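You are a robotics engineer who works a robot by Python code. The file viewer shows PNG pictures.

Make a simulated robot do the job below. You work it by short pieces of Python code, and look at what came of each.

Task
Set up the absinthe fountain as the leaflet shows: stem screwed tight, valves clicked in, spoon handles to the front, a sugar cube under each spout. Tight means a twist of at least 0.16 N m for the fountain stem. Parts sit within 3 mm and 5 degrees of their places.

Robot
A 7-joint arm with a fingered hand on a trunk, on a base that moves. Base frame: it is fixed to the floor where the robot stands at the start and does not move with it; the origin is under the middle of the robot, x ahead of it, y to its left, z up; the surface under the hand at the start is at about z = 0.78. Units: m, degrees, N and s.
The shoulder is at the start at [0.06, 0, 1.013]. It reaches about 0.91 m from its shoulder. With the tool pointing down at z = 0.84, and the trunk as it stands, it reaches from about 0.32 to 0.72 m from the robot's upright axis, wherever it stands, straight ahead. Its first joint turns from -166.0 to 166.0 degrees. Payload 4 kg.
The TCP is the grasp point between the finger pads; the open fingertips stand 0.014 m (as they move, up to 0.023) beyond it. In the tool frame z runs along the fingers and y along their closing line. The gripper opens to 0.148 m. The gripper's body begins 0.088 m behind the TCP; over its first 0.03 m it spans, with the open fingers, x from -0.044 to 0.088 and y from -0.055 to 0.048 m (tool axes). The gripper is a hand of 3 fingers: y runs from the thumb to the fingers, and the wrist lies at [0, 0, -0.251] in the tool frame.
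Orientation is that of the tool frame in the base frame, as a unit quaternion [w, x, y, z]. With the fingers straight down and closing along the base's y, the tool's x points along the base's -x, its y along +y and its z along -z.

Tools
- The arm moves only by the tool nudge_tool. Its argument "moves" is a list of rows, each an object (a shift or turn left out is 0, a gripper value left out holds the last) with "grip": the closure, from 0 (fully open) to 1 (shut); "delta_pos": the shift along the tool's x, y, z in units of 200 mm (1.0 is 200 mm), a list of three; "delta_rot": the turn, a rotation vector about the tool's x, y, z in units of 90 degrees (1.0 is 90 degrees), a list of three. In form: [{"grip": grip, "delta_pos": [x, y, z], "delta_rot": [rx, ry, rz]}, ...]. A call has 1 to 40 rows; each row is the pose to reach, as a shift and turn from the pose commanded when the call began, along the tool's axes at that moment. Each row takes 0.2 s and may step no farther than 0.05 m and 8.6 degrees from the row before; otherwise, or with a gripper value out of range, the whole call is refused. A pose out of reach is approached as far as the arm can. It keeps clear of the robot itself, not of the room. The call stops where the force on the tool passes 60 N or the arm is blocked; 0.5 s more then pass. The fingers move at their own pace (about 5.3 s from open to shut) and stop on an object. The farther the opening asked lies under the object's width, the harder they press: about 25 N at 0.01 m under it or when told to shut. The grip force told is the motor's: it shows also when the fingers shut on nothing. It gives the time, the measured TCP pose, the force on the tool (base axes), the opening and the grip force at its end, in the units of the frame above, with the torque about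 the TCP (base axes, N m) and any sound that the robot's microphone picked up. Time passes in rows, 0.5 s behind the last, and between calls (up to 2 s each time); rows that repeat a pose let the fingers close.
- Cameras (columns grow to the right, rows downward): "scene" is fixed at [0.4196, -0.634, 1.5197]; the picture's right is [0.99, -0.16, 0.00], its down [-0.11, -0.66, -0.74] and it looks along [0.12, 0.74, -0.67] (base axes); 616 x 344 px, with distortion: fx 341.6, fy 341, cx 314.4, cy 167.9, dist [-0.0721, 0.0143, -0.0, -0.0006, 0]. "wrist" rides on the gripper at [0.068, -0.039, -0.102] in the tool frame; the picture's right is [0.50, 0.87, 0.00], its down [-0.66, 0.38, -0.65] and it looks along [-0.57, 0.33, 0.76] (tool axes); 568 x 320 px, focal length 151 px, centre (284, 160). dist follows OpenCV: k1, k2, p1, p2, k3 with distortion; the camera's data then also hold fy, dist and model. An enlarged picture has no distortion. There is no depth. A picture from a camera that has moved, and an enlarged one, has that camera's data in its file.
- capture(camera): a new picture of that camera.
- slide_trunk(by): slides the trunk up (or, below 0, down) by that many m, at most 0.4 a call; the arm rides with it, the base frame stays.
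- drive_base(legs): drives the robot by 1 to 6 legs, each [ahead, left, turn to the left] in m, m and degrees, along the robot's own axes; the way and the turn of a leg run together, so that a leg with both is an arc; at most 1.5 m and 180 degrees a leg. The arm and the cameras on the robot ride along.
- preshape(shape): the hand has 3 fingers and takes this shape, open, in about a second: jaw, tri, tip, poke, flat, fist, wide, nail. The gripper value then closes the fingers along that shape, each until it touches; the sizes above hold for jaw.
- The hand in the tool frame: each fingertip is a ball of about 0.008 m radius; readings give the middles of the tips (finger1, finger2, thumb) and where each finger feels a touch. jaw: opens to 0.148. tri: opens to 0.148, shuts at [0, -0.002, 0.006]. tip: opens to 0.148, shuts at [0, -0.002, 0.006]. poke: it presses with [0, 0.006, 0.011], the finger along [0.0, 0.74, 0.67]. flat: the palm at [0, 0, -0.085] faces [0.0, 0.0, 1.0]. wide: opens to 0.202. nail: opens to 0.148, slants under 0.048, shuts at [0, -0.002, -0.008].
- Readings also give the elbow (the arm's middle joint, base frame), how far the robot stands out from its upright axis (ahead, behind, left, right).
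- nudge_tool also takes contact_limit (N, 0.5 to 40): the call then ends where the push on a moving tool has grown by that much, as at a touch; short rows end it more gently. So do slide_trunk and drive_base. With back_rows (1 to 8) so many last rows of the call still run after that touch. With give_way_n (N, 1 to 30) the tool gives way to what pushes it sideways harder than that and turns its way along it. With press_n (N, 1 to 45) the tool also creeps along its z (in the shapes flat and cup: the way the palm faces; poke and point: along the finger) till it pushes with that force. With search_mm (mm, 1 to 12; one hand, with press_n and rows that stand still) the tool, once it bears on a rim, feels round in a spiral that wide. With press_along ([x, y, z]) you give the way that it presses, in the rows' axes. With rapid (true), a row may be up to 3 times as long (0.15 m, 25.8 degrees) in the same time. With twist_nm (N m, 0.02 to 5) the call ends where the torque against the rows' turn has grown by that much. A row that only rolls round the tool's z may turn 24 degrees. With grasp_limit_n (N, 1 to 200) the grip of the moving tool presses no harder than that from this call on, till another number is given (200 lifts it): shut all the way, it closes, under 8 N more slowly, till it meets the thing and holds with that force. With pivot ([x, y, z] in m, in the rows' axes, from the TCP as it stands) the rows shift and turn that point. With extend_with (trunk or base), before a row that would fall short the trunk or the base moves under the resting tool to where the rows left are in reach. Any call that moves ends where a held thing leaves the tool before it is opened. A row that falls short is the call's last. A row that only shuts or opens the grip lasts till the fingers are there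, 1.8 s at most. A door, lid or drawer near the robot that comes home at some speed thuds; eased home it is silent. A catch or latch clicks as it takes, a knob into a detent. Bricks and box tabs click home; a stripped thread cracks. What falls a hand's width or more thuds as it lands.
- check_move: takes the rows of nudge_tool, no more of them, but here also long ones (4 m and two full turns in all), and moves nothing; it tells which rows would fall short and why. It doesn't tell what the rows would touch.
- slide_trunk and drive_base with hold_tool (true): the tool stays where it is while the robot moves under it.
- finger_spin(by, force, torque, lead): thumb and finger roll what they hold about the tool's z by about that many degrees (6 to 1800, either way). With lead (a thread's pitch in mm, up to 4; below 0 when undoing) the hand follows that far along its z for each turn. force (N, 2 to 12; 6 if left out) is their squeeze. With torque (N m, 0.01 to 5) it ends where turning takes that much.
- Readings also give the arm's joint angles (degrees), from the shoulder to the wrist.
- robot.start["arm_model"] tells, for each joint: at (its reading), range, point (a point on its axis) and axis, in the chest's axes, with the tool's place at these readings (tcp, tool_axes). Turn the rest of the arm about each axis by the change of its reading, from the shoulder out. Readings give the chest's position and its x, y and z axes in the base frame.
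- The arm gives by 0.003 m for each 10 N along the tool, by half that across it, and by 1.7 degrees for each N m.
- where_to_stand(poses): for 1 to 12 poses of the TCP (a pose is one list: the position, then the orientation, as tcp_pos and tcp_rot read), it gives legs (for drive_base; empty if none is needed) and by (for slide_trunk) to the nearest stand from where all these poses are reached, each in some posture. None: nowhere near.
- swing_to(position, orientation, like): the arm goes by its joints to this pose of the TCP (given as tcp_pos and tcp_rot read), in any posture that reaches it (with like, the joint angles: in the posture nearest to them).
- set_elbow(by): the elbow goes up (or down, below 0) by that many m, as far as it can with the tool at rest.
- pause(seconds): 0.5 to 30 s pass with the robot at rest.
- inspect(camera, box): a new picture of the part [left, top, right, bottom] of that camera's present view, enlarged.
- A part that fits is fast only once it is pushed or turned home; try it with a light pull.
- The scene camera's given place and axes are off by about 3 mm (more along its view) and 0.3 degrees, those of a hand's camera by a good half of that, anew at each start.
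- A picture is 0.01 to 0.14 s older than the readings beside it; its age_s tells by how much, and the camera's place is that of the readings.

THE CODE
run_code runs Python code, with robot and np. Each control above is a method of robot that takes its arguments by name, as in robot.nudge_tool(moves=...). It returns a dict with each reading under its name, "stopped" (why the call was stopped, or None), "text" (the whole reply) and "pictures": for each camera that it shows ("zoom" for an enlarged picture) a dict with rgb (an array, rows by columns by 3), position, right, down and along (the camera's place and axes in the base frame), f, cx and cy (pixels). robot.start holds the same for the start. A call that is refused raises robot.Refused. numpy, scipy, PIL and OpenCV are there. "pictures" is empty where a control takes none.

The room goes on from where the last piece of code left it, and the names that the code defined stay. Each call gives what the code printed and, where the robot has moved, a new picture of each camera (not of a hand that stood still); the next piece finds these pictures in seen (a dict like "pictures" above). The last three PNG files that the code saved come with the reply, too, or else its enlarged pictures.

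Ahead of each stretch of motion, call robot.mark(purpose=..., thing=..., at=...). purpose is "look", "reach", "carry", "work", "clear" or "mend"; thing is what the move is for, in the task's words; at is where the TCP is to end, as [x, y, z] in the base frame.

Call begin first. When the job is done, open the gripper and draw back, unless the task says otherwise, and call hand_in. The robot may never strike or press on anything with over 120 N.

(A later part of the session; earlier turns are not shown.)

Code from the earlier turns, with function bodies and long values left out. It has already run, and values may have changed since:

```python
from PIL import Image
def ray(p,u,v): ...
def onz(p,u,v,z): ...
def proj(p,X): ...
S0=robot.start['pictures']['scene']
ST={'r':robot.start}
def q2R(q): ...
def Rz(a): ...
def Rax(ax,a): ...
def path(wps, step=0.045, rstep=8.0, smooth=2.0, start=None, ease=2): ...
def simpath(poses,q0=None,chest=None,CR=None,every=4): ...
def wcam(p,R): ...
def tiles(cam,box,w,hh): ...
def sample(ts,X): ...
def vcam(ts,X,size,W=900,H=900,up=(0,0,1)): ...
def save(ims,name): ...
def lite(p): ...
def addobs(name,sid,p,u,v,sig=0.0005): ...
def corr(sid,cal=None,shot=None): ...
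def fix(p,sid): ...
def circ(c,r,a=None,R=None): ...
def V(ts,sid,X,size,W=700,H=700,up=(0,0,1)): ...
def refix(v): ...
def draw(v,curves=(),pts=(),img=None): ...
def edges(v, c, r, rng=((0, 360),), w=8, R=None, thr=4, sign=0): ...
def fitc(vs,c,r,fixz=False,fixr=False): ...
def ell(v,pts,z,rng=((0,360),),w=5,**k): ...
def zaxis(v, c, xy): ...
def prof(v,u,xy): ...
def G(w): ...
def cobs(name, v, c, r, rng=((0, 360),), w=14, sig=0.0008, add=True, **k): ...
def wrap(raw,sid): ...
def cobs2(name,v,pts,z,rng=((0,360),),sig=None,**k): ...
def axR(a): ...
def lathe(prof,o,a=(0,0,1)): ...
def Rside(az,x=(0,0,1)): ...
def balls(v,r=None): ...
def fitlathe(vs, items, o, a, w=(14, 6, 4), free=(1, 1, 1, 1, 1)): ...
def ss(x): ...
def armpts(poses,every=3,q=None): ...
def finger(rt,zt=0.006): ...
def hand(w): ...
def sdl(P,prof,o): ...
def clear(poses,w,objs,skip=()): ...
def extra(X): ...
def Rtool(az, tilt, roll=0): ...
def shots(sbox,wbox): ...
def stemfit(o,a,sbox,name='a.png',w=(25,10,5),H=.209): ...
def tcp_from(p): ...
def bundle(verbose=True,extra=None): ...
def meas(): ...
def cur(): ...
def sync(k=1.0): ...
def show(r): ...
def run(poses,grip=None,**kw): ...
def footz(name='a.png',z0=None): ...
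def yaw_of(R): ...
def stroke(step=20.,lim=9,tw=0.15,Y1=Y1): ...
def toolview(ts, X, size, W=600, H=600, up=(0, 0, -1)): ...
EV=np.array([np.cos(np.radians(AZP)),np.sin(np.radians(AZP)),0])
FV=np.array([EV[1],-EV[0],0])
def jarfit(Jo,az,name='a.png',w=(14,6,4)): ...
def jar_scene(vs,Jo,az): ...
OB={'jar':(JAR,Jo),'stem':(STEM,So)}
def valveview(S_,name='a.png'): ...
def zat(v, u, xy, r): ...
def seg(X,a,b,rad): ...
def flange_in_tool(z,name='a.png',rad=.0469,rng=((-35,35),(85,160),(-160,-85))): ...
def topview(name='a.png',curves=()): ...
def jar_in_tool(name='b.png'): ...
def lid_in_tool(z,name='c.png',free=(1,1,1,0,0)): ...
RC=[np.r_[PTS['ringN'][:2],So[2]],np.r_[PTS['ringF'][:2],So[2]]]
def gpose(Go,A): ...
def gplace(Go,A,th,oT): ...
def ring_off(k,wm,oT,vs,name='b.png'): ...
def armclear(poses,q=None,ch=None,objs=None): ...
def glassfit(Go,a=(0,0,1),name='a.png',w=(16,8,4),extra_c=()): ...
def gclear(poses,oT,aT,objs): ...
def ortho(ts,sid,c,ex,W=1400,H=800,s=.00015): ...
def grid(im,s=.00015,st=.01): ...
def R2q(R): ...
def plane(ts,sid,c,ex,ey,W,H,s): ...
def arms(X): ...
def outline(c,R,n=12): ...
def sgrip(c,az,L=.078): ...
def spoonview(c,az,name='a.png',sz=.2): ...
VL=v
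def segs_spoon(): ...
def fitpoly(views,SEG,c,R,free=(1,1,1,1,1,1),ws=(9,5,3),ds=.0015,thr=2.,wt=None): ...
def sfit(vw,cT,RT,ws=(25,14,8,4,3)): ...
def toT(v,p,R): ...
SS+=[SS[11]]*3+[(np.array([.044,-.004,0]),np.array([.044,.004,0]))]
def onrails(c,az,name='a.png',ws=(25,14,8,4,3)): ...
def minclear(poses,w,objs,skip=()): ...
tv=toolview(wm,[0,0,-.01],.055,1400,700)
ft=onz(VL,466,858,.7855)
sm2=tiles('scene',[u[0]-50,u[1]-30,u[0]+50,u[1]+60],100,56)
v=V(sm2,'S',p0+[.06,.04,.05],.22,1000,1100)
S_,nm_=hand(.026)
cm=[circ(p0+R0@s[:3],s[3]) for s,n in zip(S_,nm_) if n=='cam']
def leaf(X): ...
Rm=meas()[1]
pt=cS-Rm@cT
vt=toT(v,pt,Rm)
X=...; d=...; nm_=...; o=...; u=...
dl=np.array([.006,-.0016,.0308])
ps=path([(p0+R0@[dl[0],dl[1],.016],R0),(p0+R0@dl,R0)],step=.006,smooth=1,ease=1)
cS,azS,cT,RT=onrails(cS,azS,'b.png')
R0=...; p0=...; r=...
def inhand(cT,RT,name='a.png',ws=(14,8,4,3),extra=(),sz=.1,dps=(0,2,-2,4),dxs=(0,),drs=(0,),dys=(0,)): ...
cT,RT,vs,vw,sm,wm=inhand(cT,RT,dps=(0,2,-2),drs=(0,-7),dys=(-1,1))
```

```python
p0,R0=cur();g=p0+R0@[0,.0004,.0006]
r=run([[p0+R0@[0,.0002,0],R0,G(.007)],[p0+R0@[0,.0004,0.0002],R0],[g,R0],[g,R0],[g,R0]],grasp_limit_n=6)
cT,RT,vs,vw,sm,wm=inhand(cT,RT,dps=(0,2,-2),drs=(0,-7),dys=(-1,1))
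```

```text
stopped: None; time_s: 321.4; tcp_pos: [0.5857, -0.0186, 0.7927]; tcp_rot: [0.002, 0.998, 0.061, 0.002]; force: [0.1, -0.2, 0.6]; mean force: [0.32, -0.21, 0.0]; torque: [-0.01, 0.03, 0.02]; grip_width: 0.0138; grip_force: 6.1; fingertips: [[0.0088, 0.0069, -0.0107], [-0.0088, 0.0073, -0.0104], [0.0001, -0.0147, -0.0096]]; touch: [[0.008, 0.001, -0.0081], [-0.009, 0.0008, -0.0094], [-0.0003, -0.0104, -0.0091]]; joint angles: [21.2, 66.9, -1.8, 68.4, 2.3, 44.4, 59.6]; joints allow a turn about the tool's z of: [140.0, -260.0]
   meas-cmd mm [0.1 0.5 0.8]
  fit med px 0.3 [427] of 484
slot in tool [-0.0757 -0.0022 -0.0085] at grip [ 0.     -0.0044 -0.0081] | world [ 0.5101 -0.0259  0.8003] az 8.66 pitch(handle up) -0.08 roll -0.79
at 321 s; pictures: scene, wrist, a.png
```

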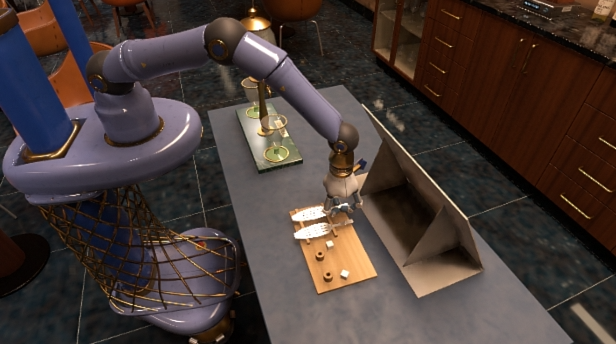

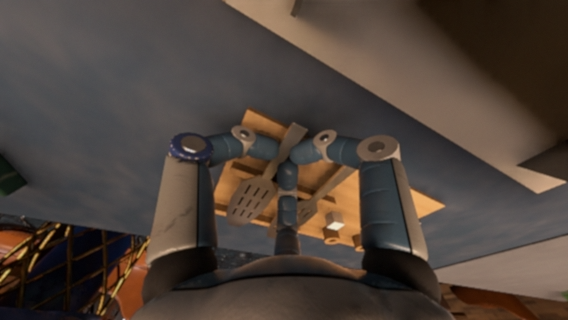

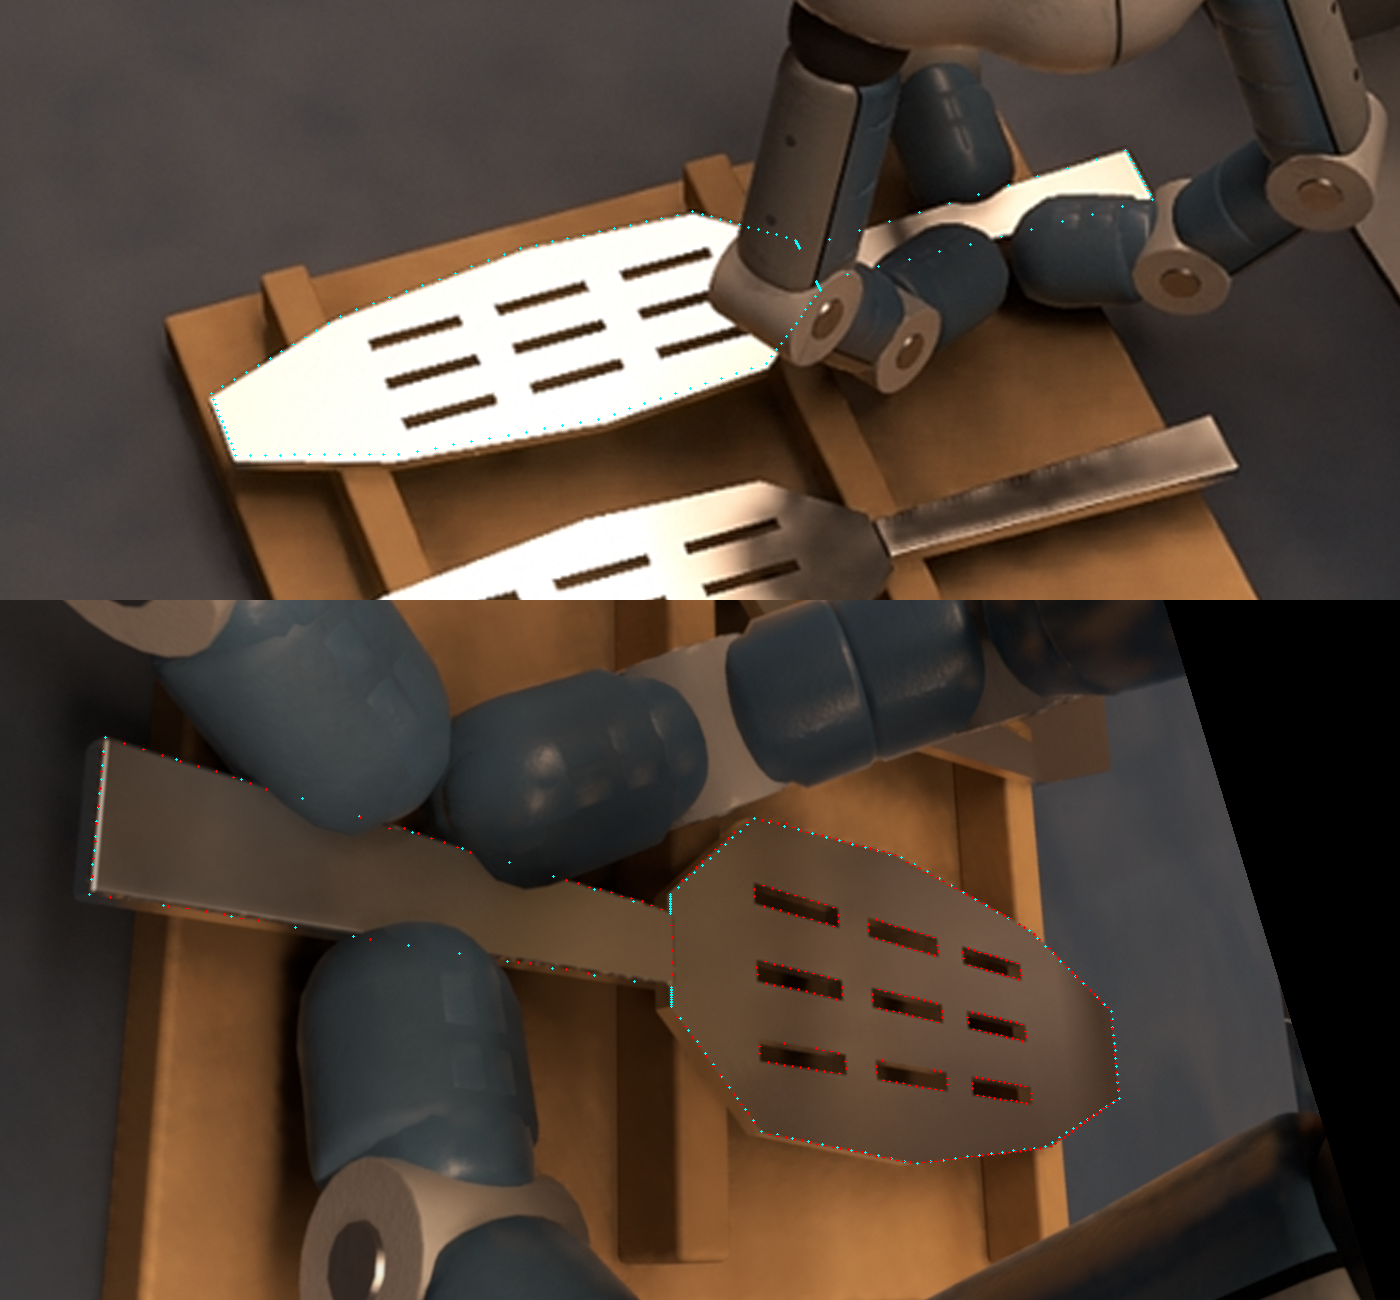

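```python
p0,R0=cur();g=p0+R0@[.002,0,.0021]
robot.mark(purpose='mend',thing='spoon',at=g.tolist())
r=run([[p0,R0,G(.018)],[p0+R0@[.0015,0,.001],R0],[g,R0]])
cT,RT,vs,vw,sm,wm=inhand(cT-[.002,0,.002],RT,'b.png',dps=(0,),dys=(-1,1))
if abs(cT[2]+.0104)<.0008:
    p0,R0=cur();r=run([[p0,R0,G(.007)]],grasp_limit_n=6.5)
    cT,RT,vs,vw,sm,wm=inhand(cT,RT,dps=(0,2,-2),drs=(0,-7),dys=(-1,1))
```

```text
stopped: None; time_s: 322.6; tcp_pos: [0.5873, -0.0188, 0.7924]; tcp_rot: [0.003, 0.998, 0.061, 0.001]; force: [-0.8, -0.4, 4.3]; torque: [-0.09, 0.14, -0.01]; grip_width: 0.0184; grip_force: 0.1; fingertips: [[0.0153, 0.0093, -0.0076], [-0.0147, 0.0078, -0.0073], [0.0001, -0.0171, -0.008]]; touch: [None, [-0.0353, 0.0183, -0.0059], None]; joint angles: [21.1, 67.3, -2.0, 67.6, 2.3, 44.9, 59.8]; joints allow a turn about the tool's z of: [140.0, -260.0]
   meas-cmd mm [-0.3 -0.1  2.4]
  fit med px 0.4 [436] of 484
slot in tool [-0.0768 -0.0027 -0.0086] at grip [ 0.     -0.0044 -0.0083] | world [ 0.5109 -0.0253  0.799 ] az 8.2 pitch(handle up) -0.09 roll -0.8
at 323 s; pictures: scene, wrist, b.png
```

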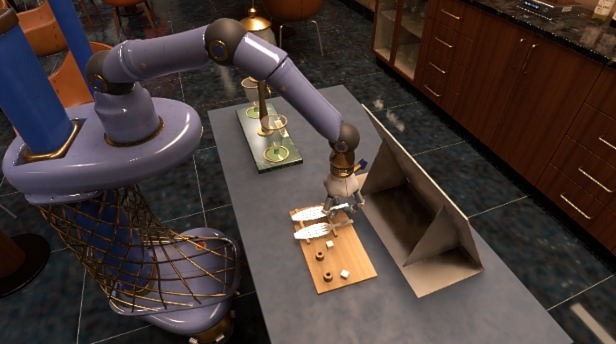

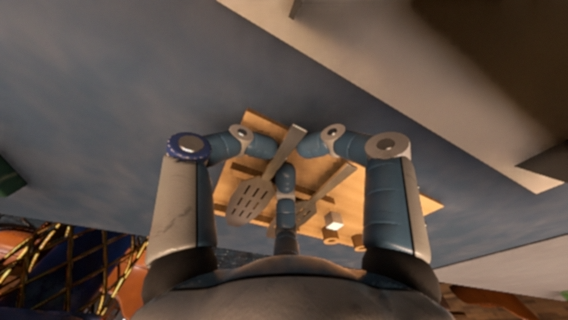

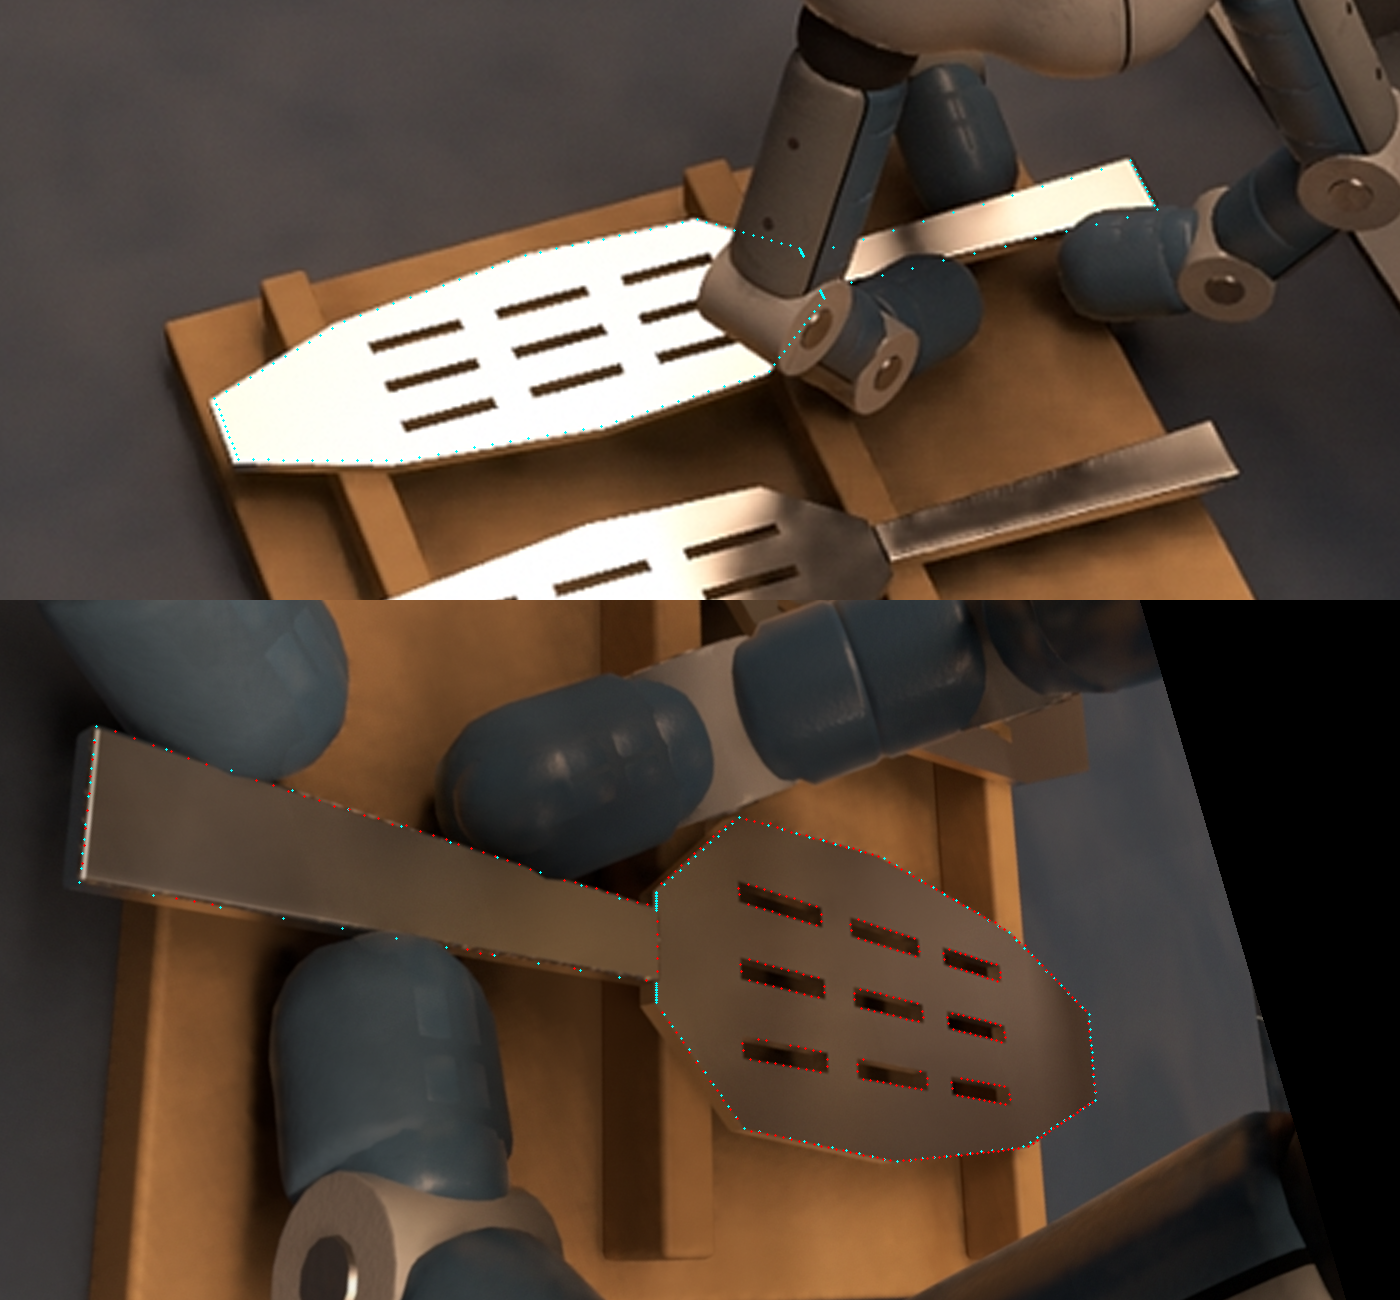

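```python
p0,R0=cur();g=p0+R0@[.004,0,0];clear([[g,R0]],.018,OB)
r=run([[p0+R0@[.002,0,-.0008],R0],[g,R0]])
cT,RT,vs,vw,sm,wm=inhand(cT-[.004,0,.002],RT,'b.png',dps=(0,),dys=(-1,1))
if abs(cT[2]+.0104)<.0009:
    p0,R0=cur();r=run([[p0,R0,G(.007)]],grasp_limit_n=6.5)
    cT,RT,vs,vw,sm,wm=inhand(cT,RT,dps=(0,2,-2),drs=(0,-7),dys=(-1,1))
```

```text
clearance leaf (0.0054, 0, 'cam')
stopped: None; time_s: 323.5; tcp_pos: [0.5917, -0.018, 0.7894]; tcp_rot: [-0.001, 0.998, 0.061, 0.001]; force: [-0.5, -0.3, 0.6]; torque: [0.02, 0.02, 0.0]; grip_width: 0.0184; grip_force: 0.1; fingertips: [[0.0153, 0.0093, -0.0076], [-0.0146, 0.0094, -0.0082], [0.0001, -0.0171, -0.008]]; joint angles: [21.1, 68.4, -1.7, 65.8, 2.5, 45.9, 59.7]; joints allow a turn about the tool's z of: [130.0, -260.0]
   meas-cmd mm [ 0.2  0.3 -1.2]
  fit med px 0.52 [445] of 484
slot in tool [-0.0813 -0.0019 -0.0107] at grip [ 0.     -0.0038 -0.0104] | world [ 0.5106 -0.0262  0.8008] az 8.34 pitch(handle up) -0.1 roll -0.76
stopped: None; time_s: 324.6; tcp_pos: [0.592, -0.0181, 0.7895]; tcp_rot: [-0.001, 0.998, 0.061, 0.002]; force: [-0.2, -0.2, -0.7]; mean force: [-0.22, 0.1, -0.19]; torque: [0.01, -0.01, -0.03]; grip_width: 0.0103; grip_force: 6.7; fingertips: [[0.0065, 0.0041, -0.0106], [-0.0078, 0.0041, -0.0116], [0.0006, -0.011, -0.0108]]; joint angles: [21.2, 68.3, -1.7, 65.8, 2.5, 45.7, 59.7]; joints allow a turn about the tool's z of: [130.0, -260.0]
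   meas-cmd mm [ 0.5  0.1 -0.8]
  fit med px 0.47 [421] of 484
slot in tool [-0.0807 -0.0025 -0.0152] at grip [ 0.     -0.0054 -0.0209] | world [ 0.5112 -0.0256  0.8049] az 9.06 pitch(handle up) 4.31 roll -0.21
at 325 s; pictures: scene, wrist, b.png, a.png
```

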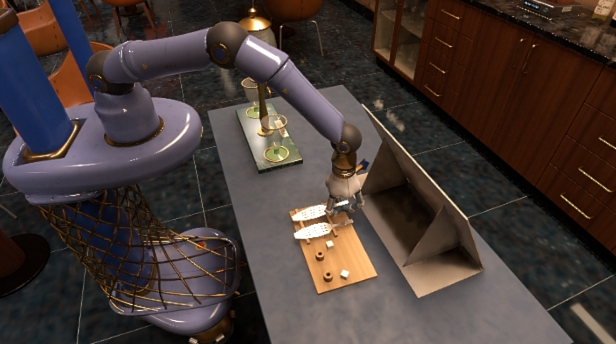

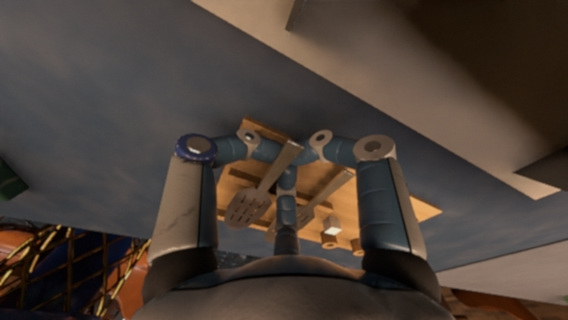

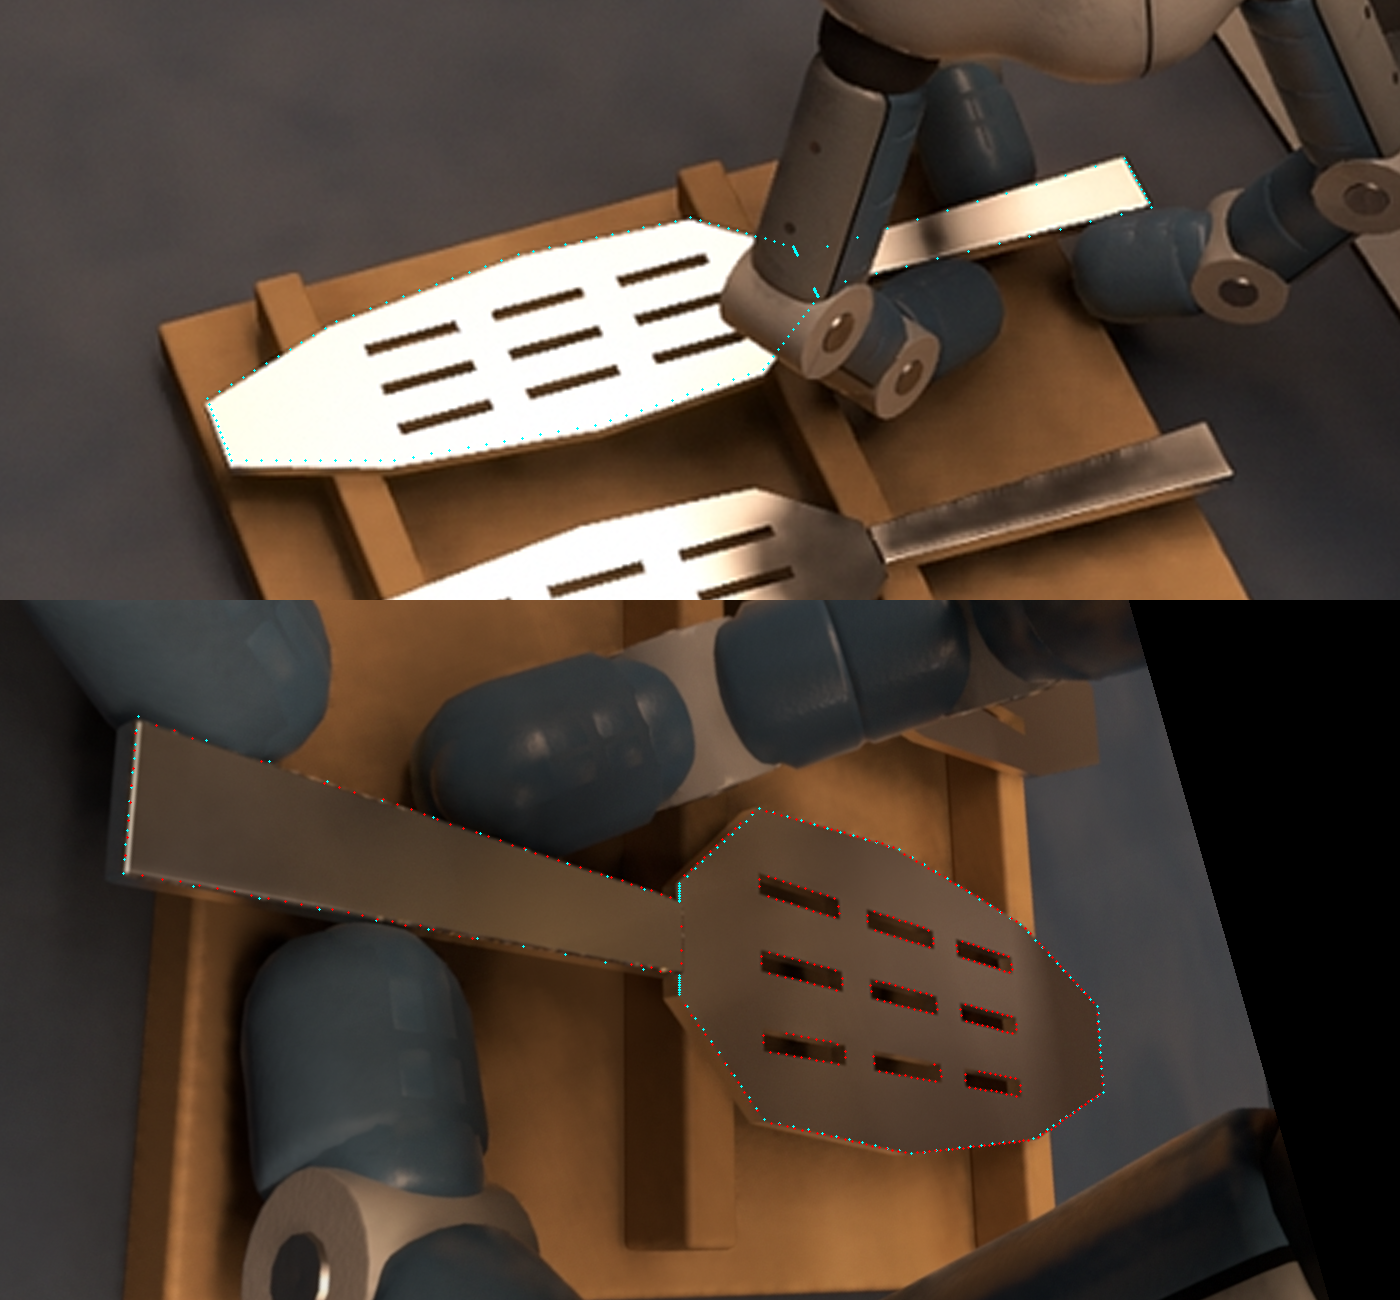

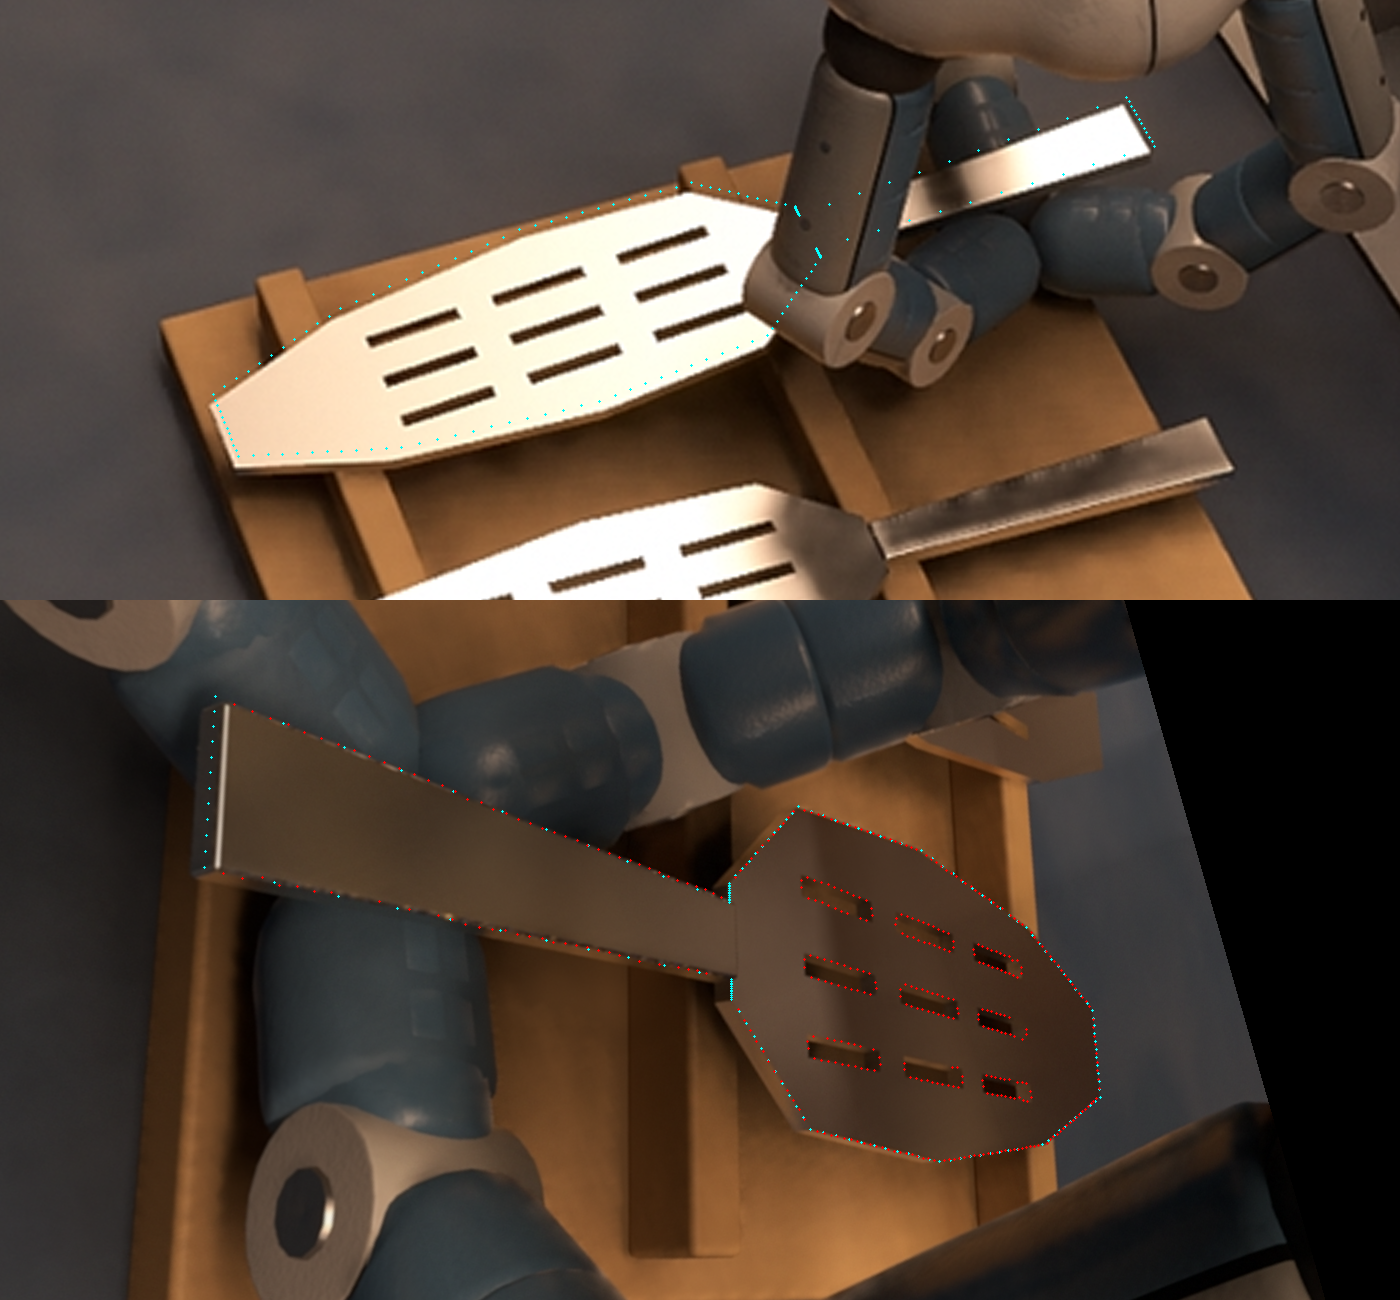

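```python
p0,R0=cur();g=p0+R0@[-.007,0,-.0036]
robot.mark(purpose='mend',thing='spoon',at=g.tolist())
r=run([[p0,R0,G(.021)],[p0+R0@[-.001,0,-.002],R0],[p0+R0@[-.004,0,-.0034],R0],[g,R0]])
Rm=meas()[1]
cT,RT,vs,vw,sm,wm=inhand(np.array([-.0743,-.0022,-.007]),Rm.T@Rz(8.8),'a.png',dps=(0,),dys=(-1,0,1),dxs=(-.002,0,.002))
```

```text
stopped: None; time_s: 326.3; tcp_pos: [0.5854, -0.0197, 0.7931]; tcp_rot: [-0.002, 0.998, 0.061, 0.002]; force: [-0.8, 0.9, 0.4]; torque: [-0.02, 0.03, -0.02]; grip_width: 0.021; grip_force: 0.0; fingertips: [[0.0163, 0.0098, -0.0075], [-0.0153, 0.0088, -0.0075], [-0.0009, -0.0179, -0.0083]]; joint angles: [21.5, 66.8, -1.7, 68.5, 2.6, 44.6, 59.2]; joints allow a turn about the tool's z of: [140.0, -260.0]
   meas-cmd mm [ 0.7 -0.7 -0.6]
  fit med px 0.43 [439] of 484
slot in tool [-0.0759 -0.0025 -0.0075] at grip [ 0.     -0.0052 -0.007 ] | world [ 0.5092 -0.026   0.8007] az 9.02 pitch(handle up) -0.12 roll -0.68
at 326 s; pictures: scene, wrist, a.png
```

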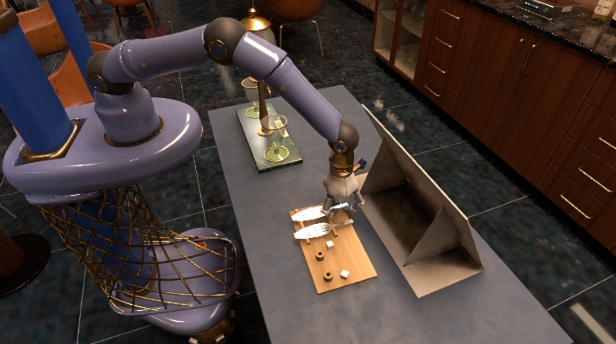

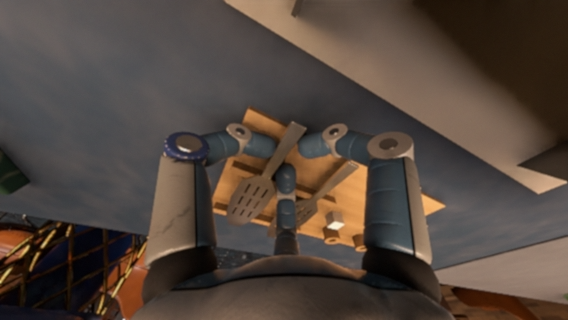

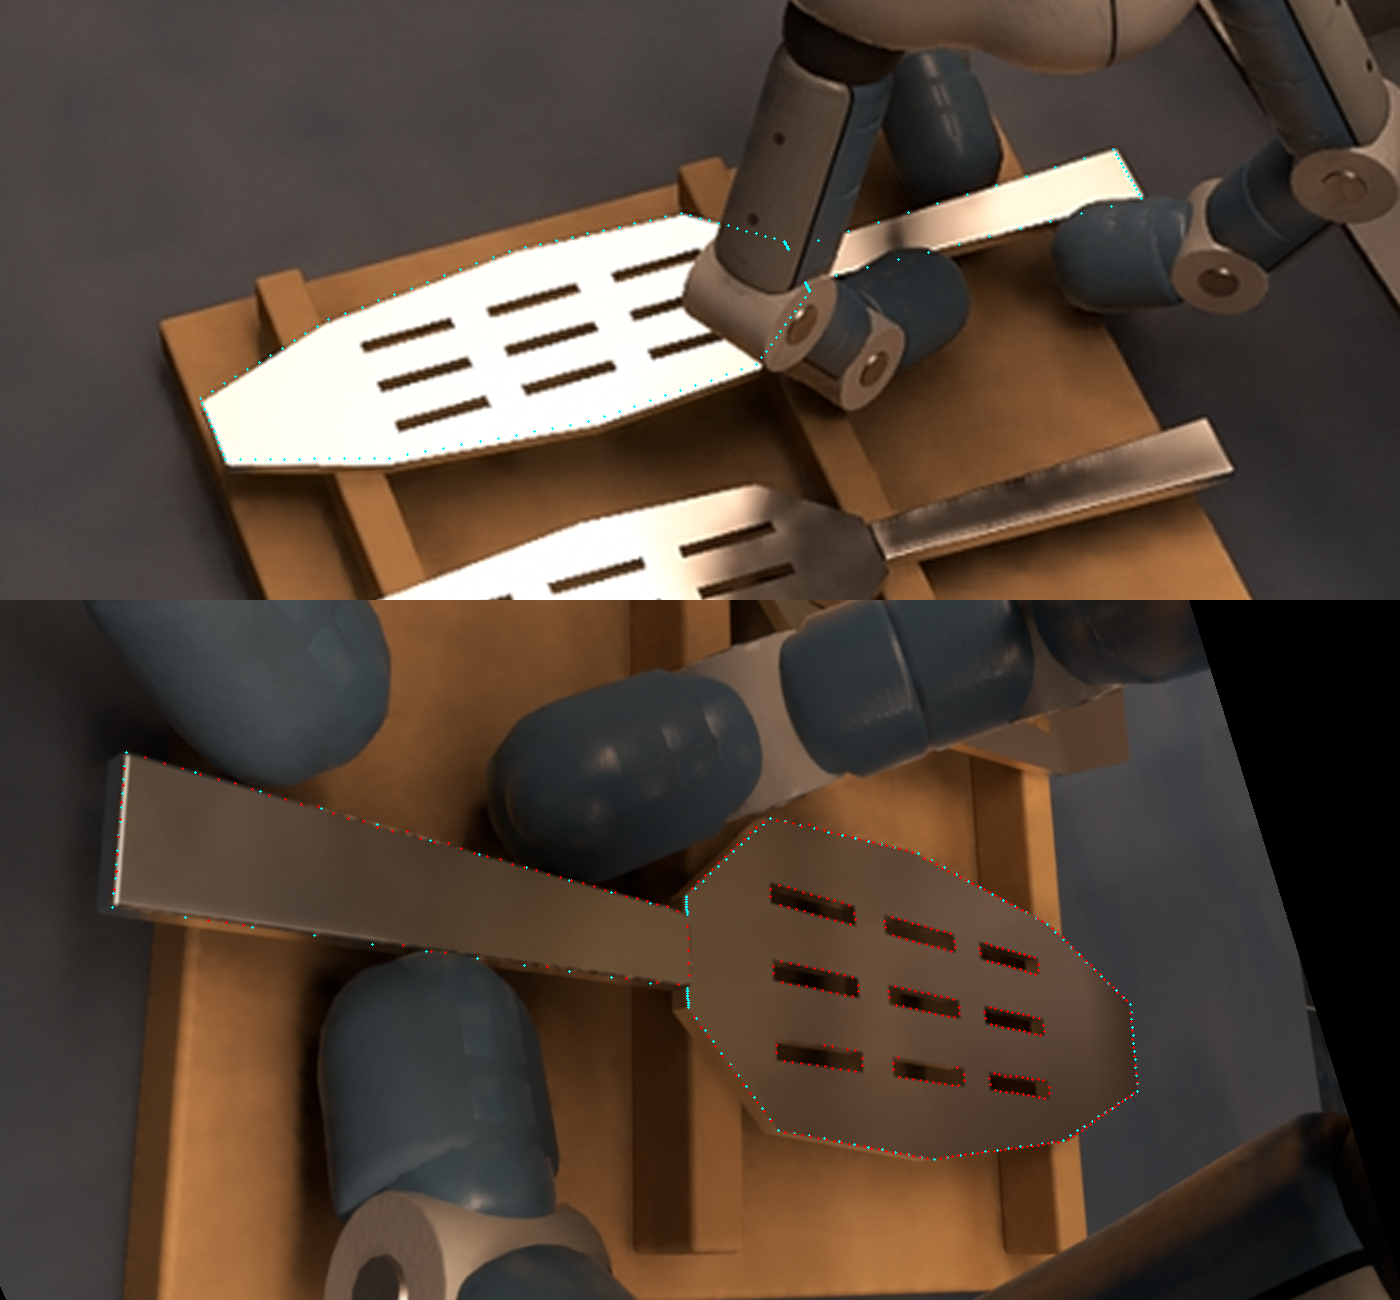

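```python
p0,R0=cur();r=run([[p0,R0,G(.007)]],grasp_limit_n=5.5)
cT,RT,vs,vw,sm,wm=inhand(cT,RT,dps=(0,2,-2,-4),drs=(0,-7,7),dys=(-1,1))
```

```text
stopped: None; time_s: 327.4; tcp_pos: [0.5854, -0.0194, 0.7931]; tcp_rot: [-0.002, 0.998, 0.061, 0.001]; force: [-0.7, 0.7, 0.8]; mean force: [0.0, 0.15, 0.07]; torque: [0.0, 0.0, 0.02]; grip_width: 0.0136; grip_force: 5.5; fingertips: [[0.0109, 0.0079, -0.01], [-0.0093, 0.007, -0.0092], [-0.0002, -0.015, -0.0081]]; touch: [[0.0104, 0.0013, -0.0079], [-0.0098, 0.0012, -0.0078], [-0.0006, -0.0092, -0.0078]]; joint angles: [21.5, 66.8, -1.7, 68.4, 2.6, 44.7, 59.3]; joints allow a turn about the tool's z of: [140.0, -260.0]
   meas-cmd mm [ 0.5 -0.2 -0.4]
  fit med px 0.49 [422] of 484
slot in tool [-0.0752 -0.0024 -0.0075] at grip [ 0.     -0.0037 -0.0071] | world [ 0.51   -0.0261  0.8008] az 8.04 pitch(handle up) -0.18 roll -0.69
at 327 s; pictures: scene, wrist, a.png
```

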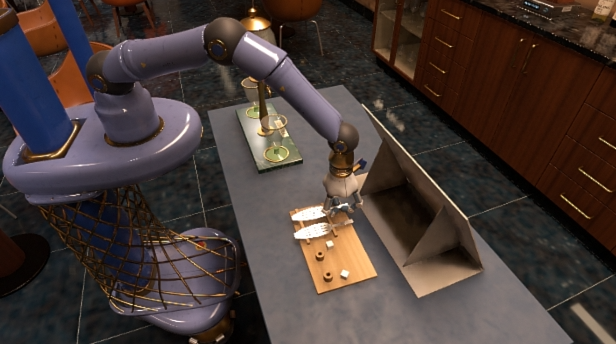

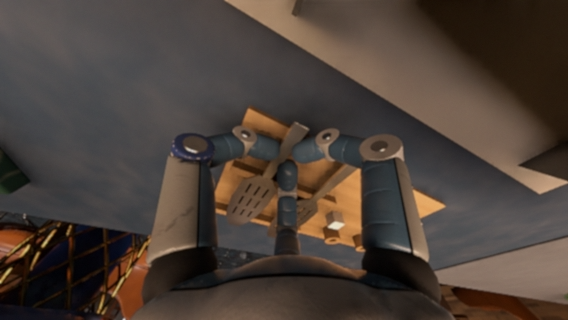

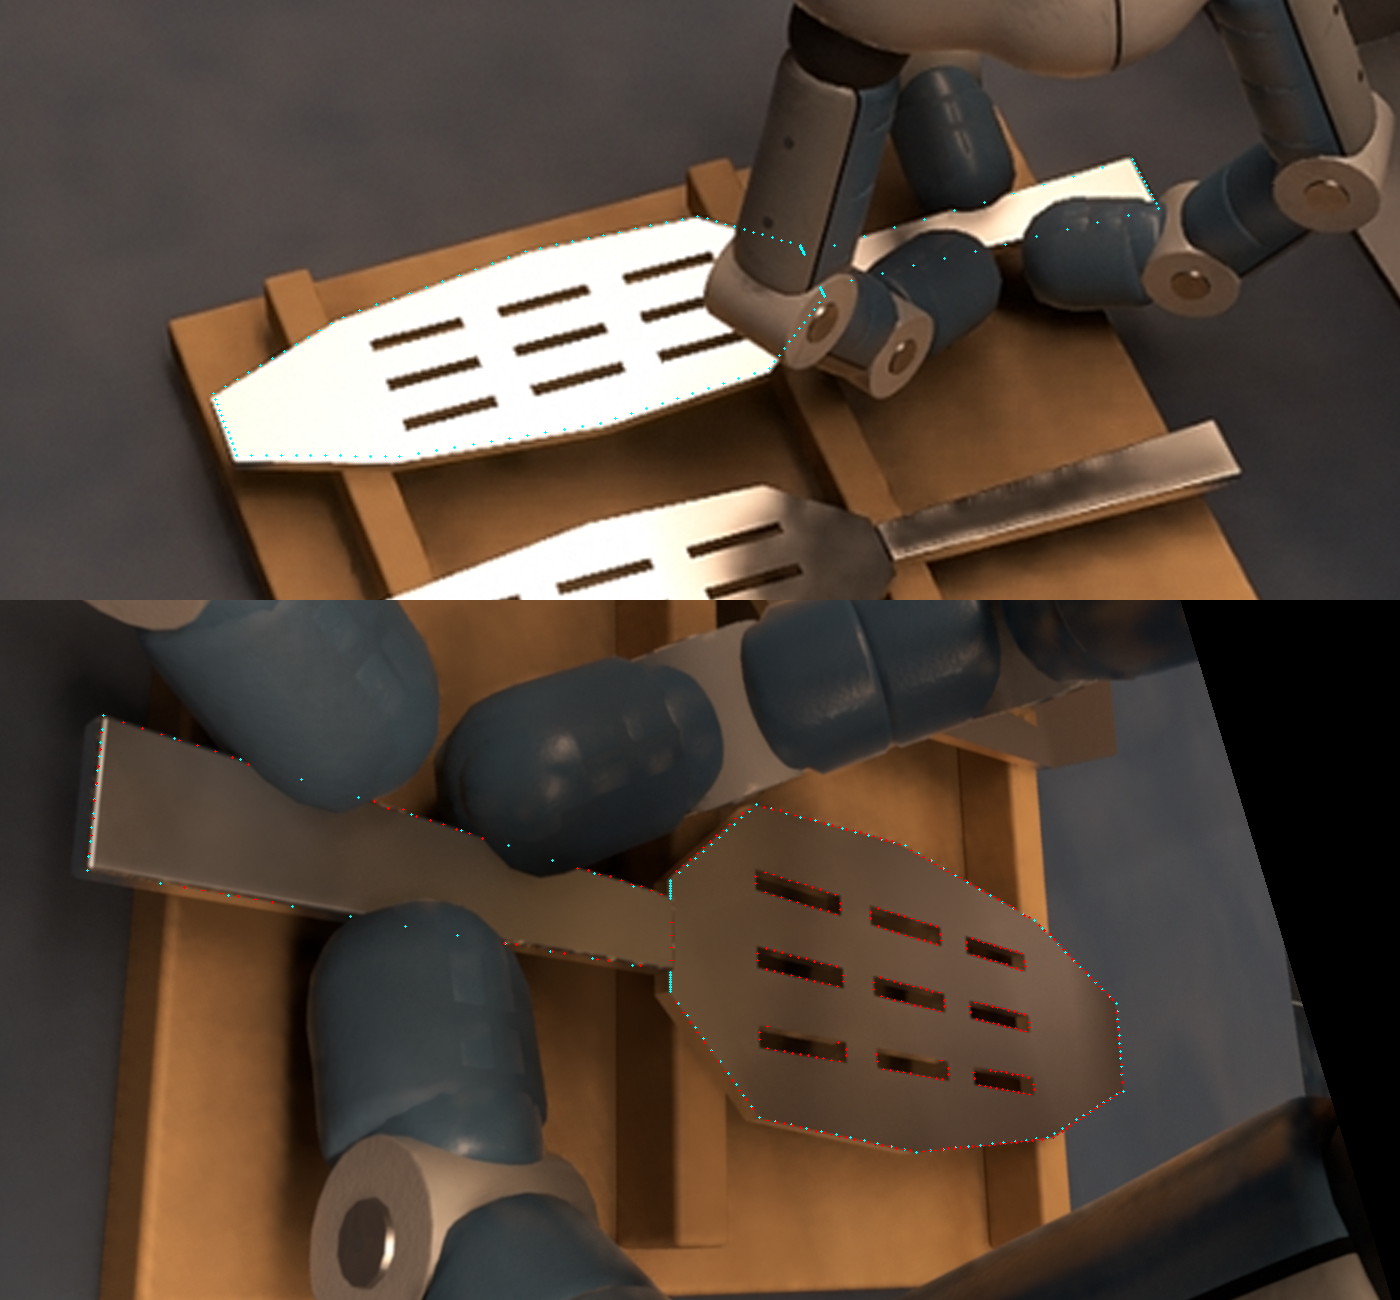

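```python
robot.mark(purpose='carry',thing='spoon',at=(RC[1]+.075*FV+[0,0,.126]).tolist())
p0,R0=cur();r=run(path([(p0+[0,0,.014],R0)],step=.004,ease=2))
cT,RT,vs,vw,sm,wm=inhand(cT,RT,dps=(0,2,4,6,7),drs=(0,-7,7))
```

```text
stopped: None; time_s: 328.8; tcp_pos: [0.5843, -0.0186, 0.8066]; tcp_rot: [-0.002, 0.998, 0.061, 0.001]; force: [0.1, -0.5, 0.0]; torque: [-0.01, 0.01, 0.0]; grip_width: 0.0128; grip_force: 5.4; fingertips: [[0.009, 0.0058, -0.0111], [-0.0092, 0.0053, -0.0108], [0.0005, -0.0137, -0.0091]]; touch: [[0.009, 0.0008, -0.0078], [-0.0076, -0.0006, -0.0047], [0.004, -0.009, -0.0023]]; joint angles: [21.4, 64.9, -1.8, 69.5, 2.6, 45.5, 59.2]; joints allow a turn about the tool's z of: [140.0, -260.0]
   meas-cmd mm [-0.7  0.6 -0.8]
  fit med px 0.7 [421] of 484
slot in tool [-0.0754 -0.0035 -0.0025] at grip [ 0.     -0.0045 -0.0045] | world [ 0.5096 -0.0248  0.8095] az 7.81 pitch(handle up) 1.68 roll -28.44
at 329 s; pictures: scene, wrist, a.png
```

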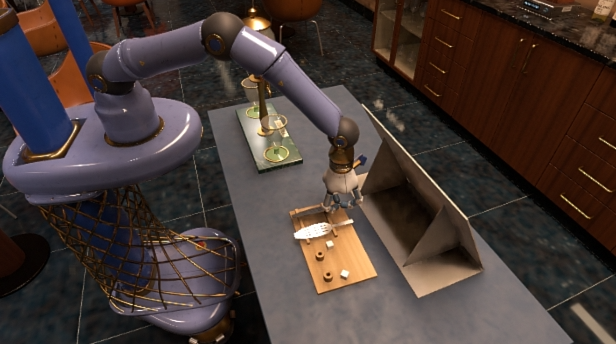

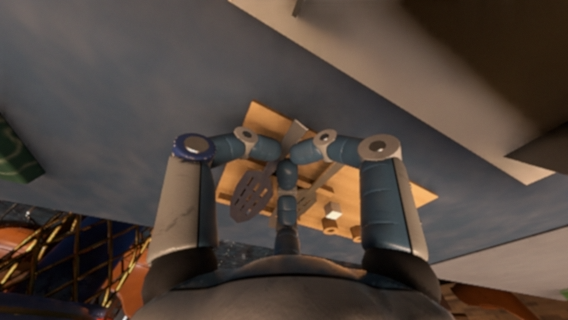

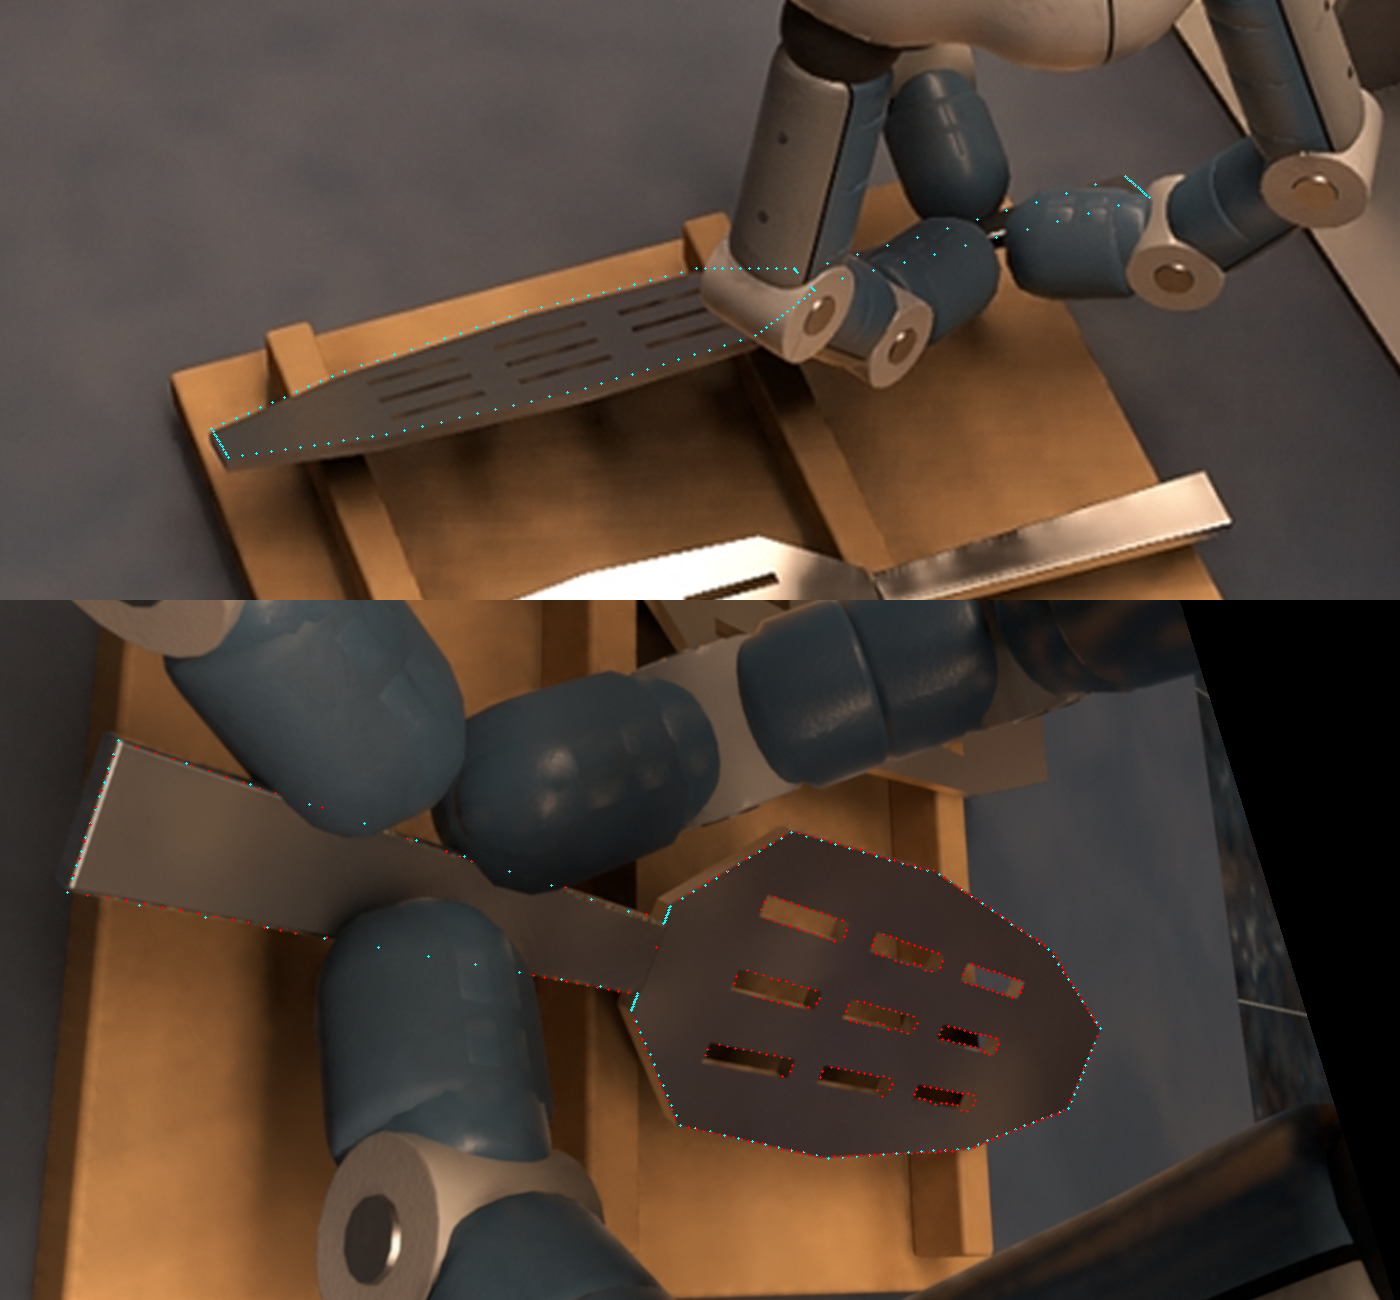

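```python
p0,R0=cur();r=run(path([(p0+[-.002,0,.010],R0)],step=.004,ease=2))
cT,RT,vs,vw,sm,wm=inhand(cT,RT,dps=(0,2,4,6),drs=(0,-7,7))
```

```text
stopped: None; time_s: 330.1; tcp_pos: [0.5825, -0.0195, 0.8175]; tcp_rot: [-0.002, 0.998, 0.061, 0.002]; force: [-0.2, 0.9, -0.1]; torque: [-0.01, 0.01, 0.02]; grip_width: 0.0123; grip_force: 5.5; fingertips: [[0.0084, 0.0064, -0.0115], [-0.0092, 0.0053, -0.0108], [0.0005, -0.0137, -0.0091]]; touch: [[0.0097, -0.0001, -0.0086], [-0.0061, -0.0017, -0.0049], [0.0007, -0.0084, -0.0002]]; joint angles: [21.5, 63.3, -1.8, 70.8, 2.7, 45.8, 59.1]; joints allow a turn about the tool's z of: [140.0, -260.0]
   meas-cmd mm [-0.3 -0.4  0.3]
  fit med px 0.71 [431] of 484
slot in tool [-0.0751 -0.0015  0.0038] at grip [ 0.     -0.005  -0.0047] | world [ 0.5081 -0.0268  0.8132] az 9.62 pitch(handle up) 6.66 roll -35.1
at 330 s; pictures: scene, wrist, a.png
```

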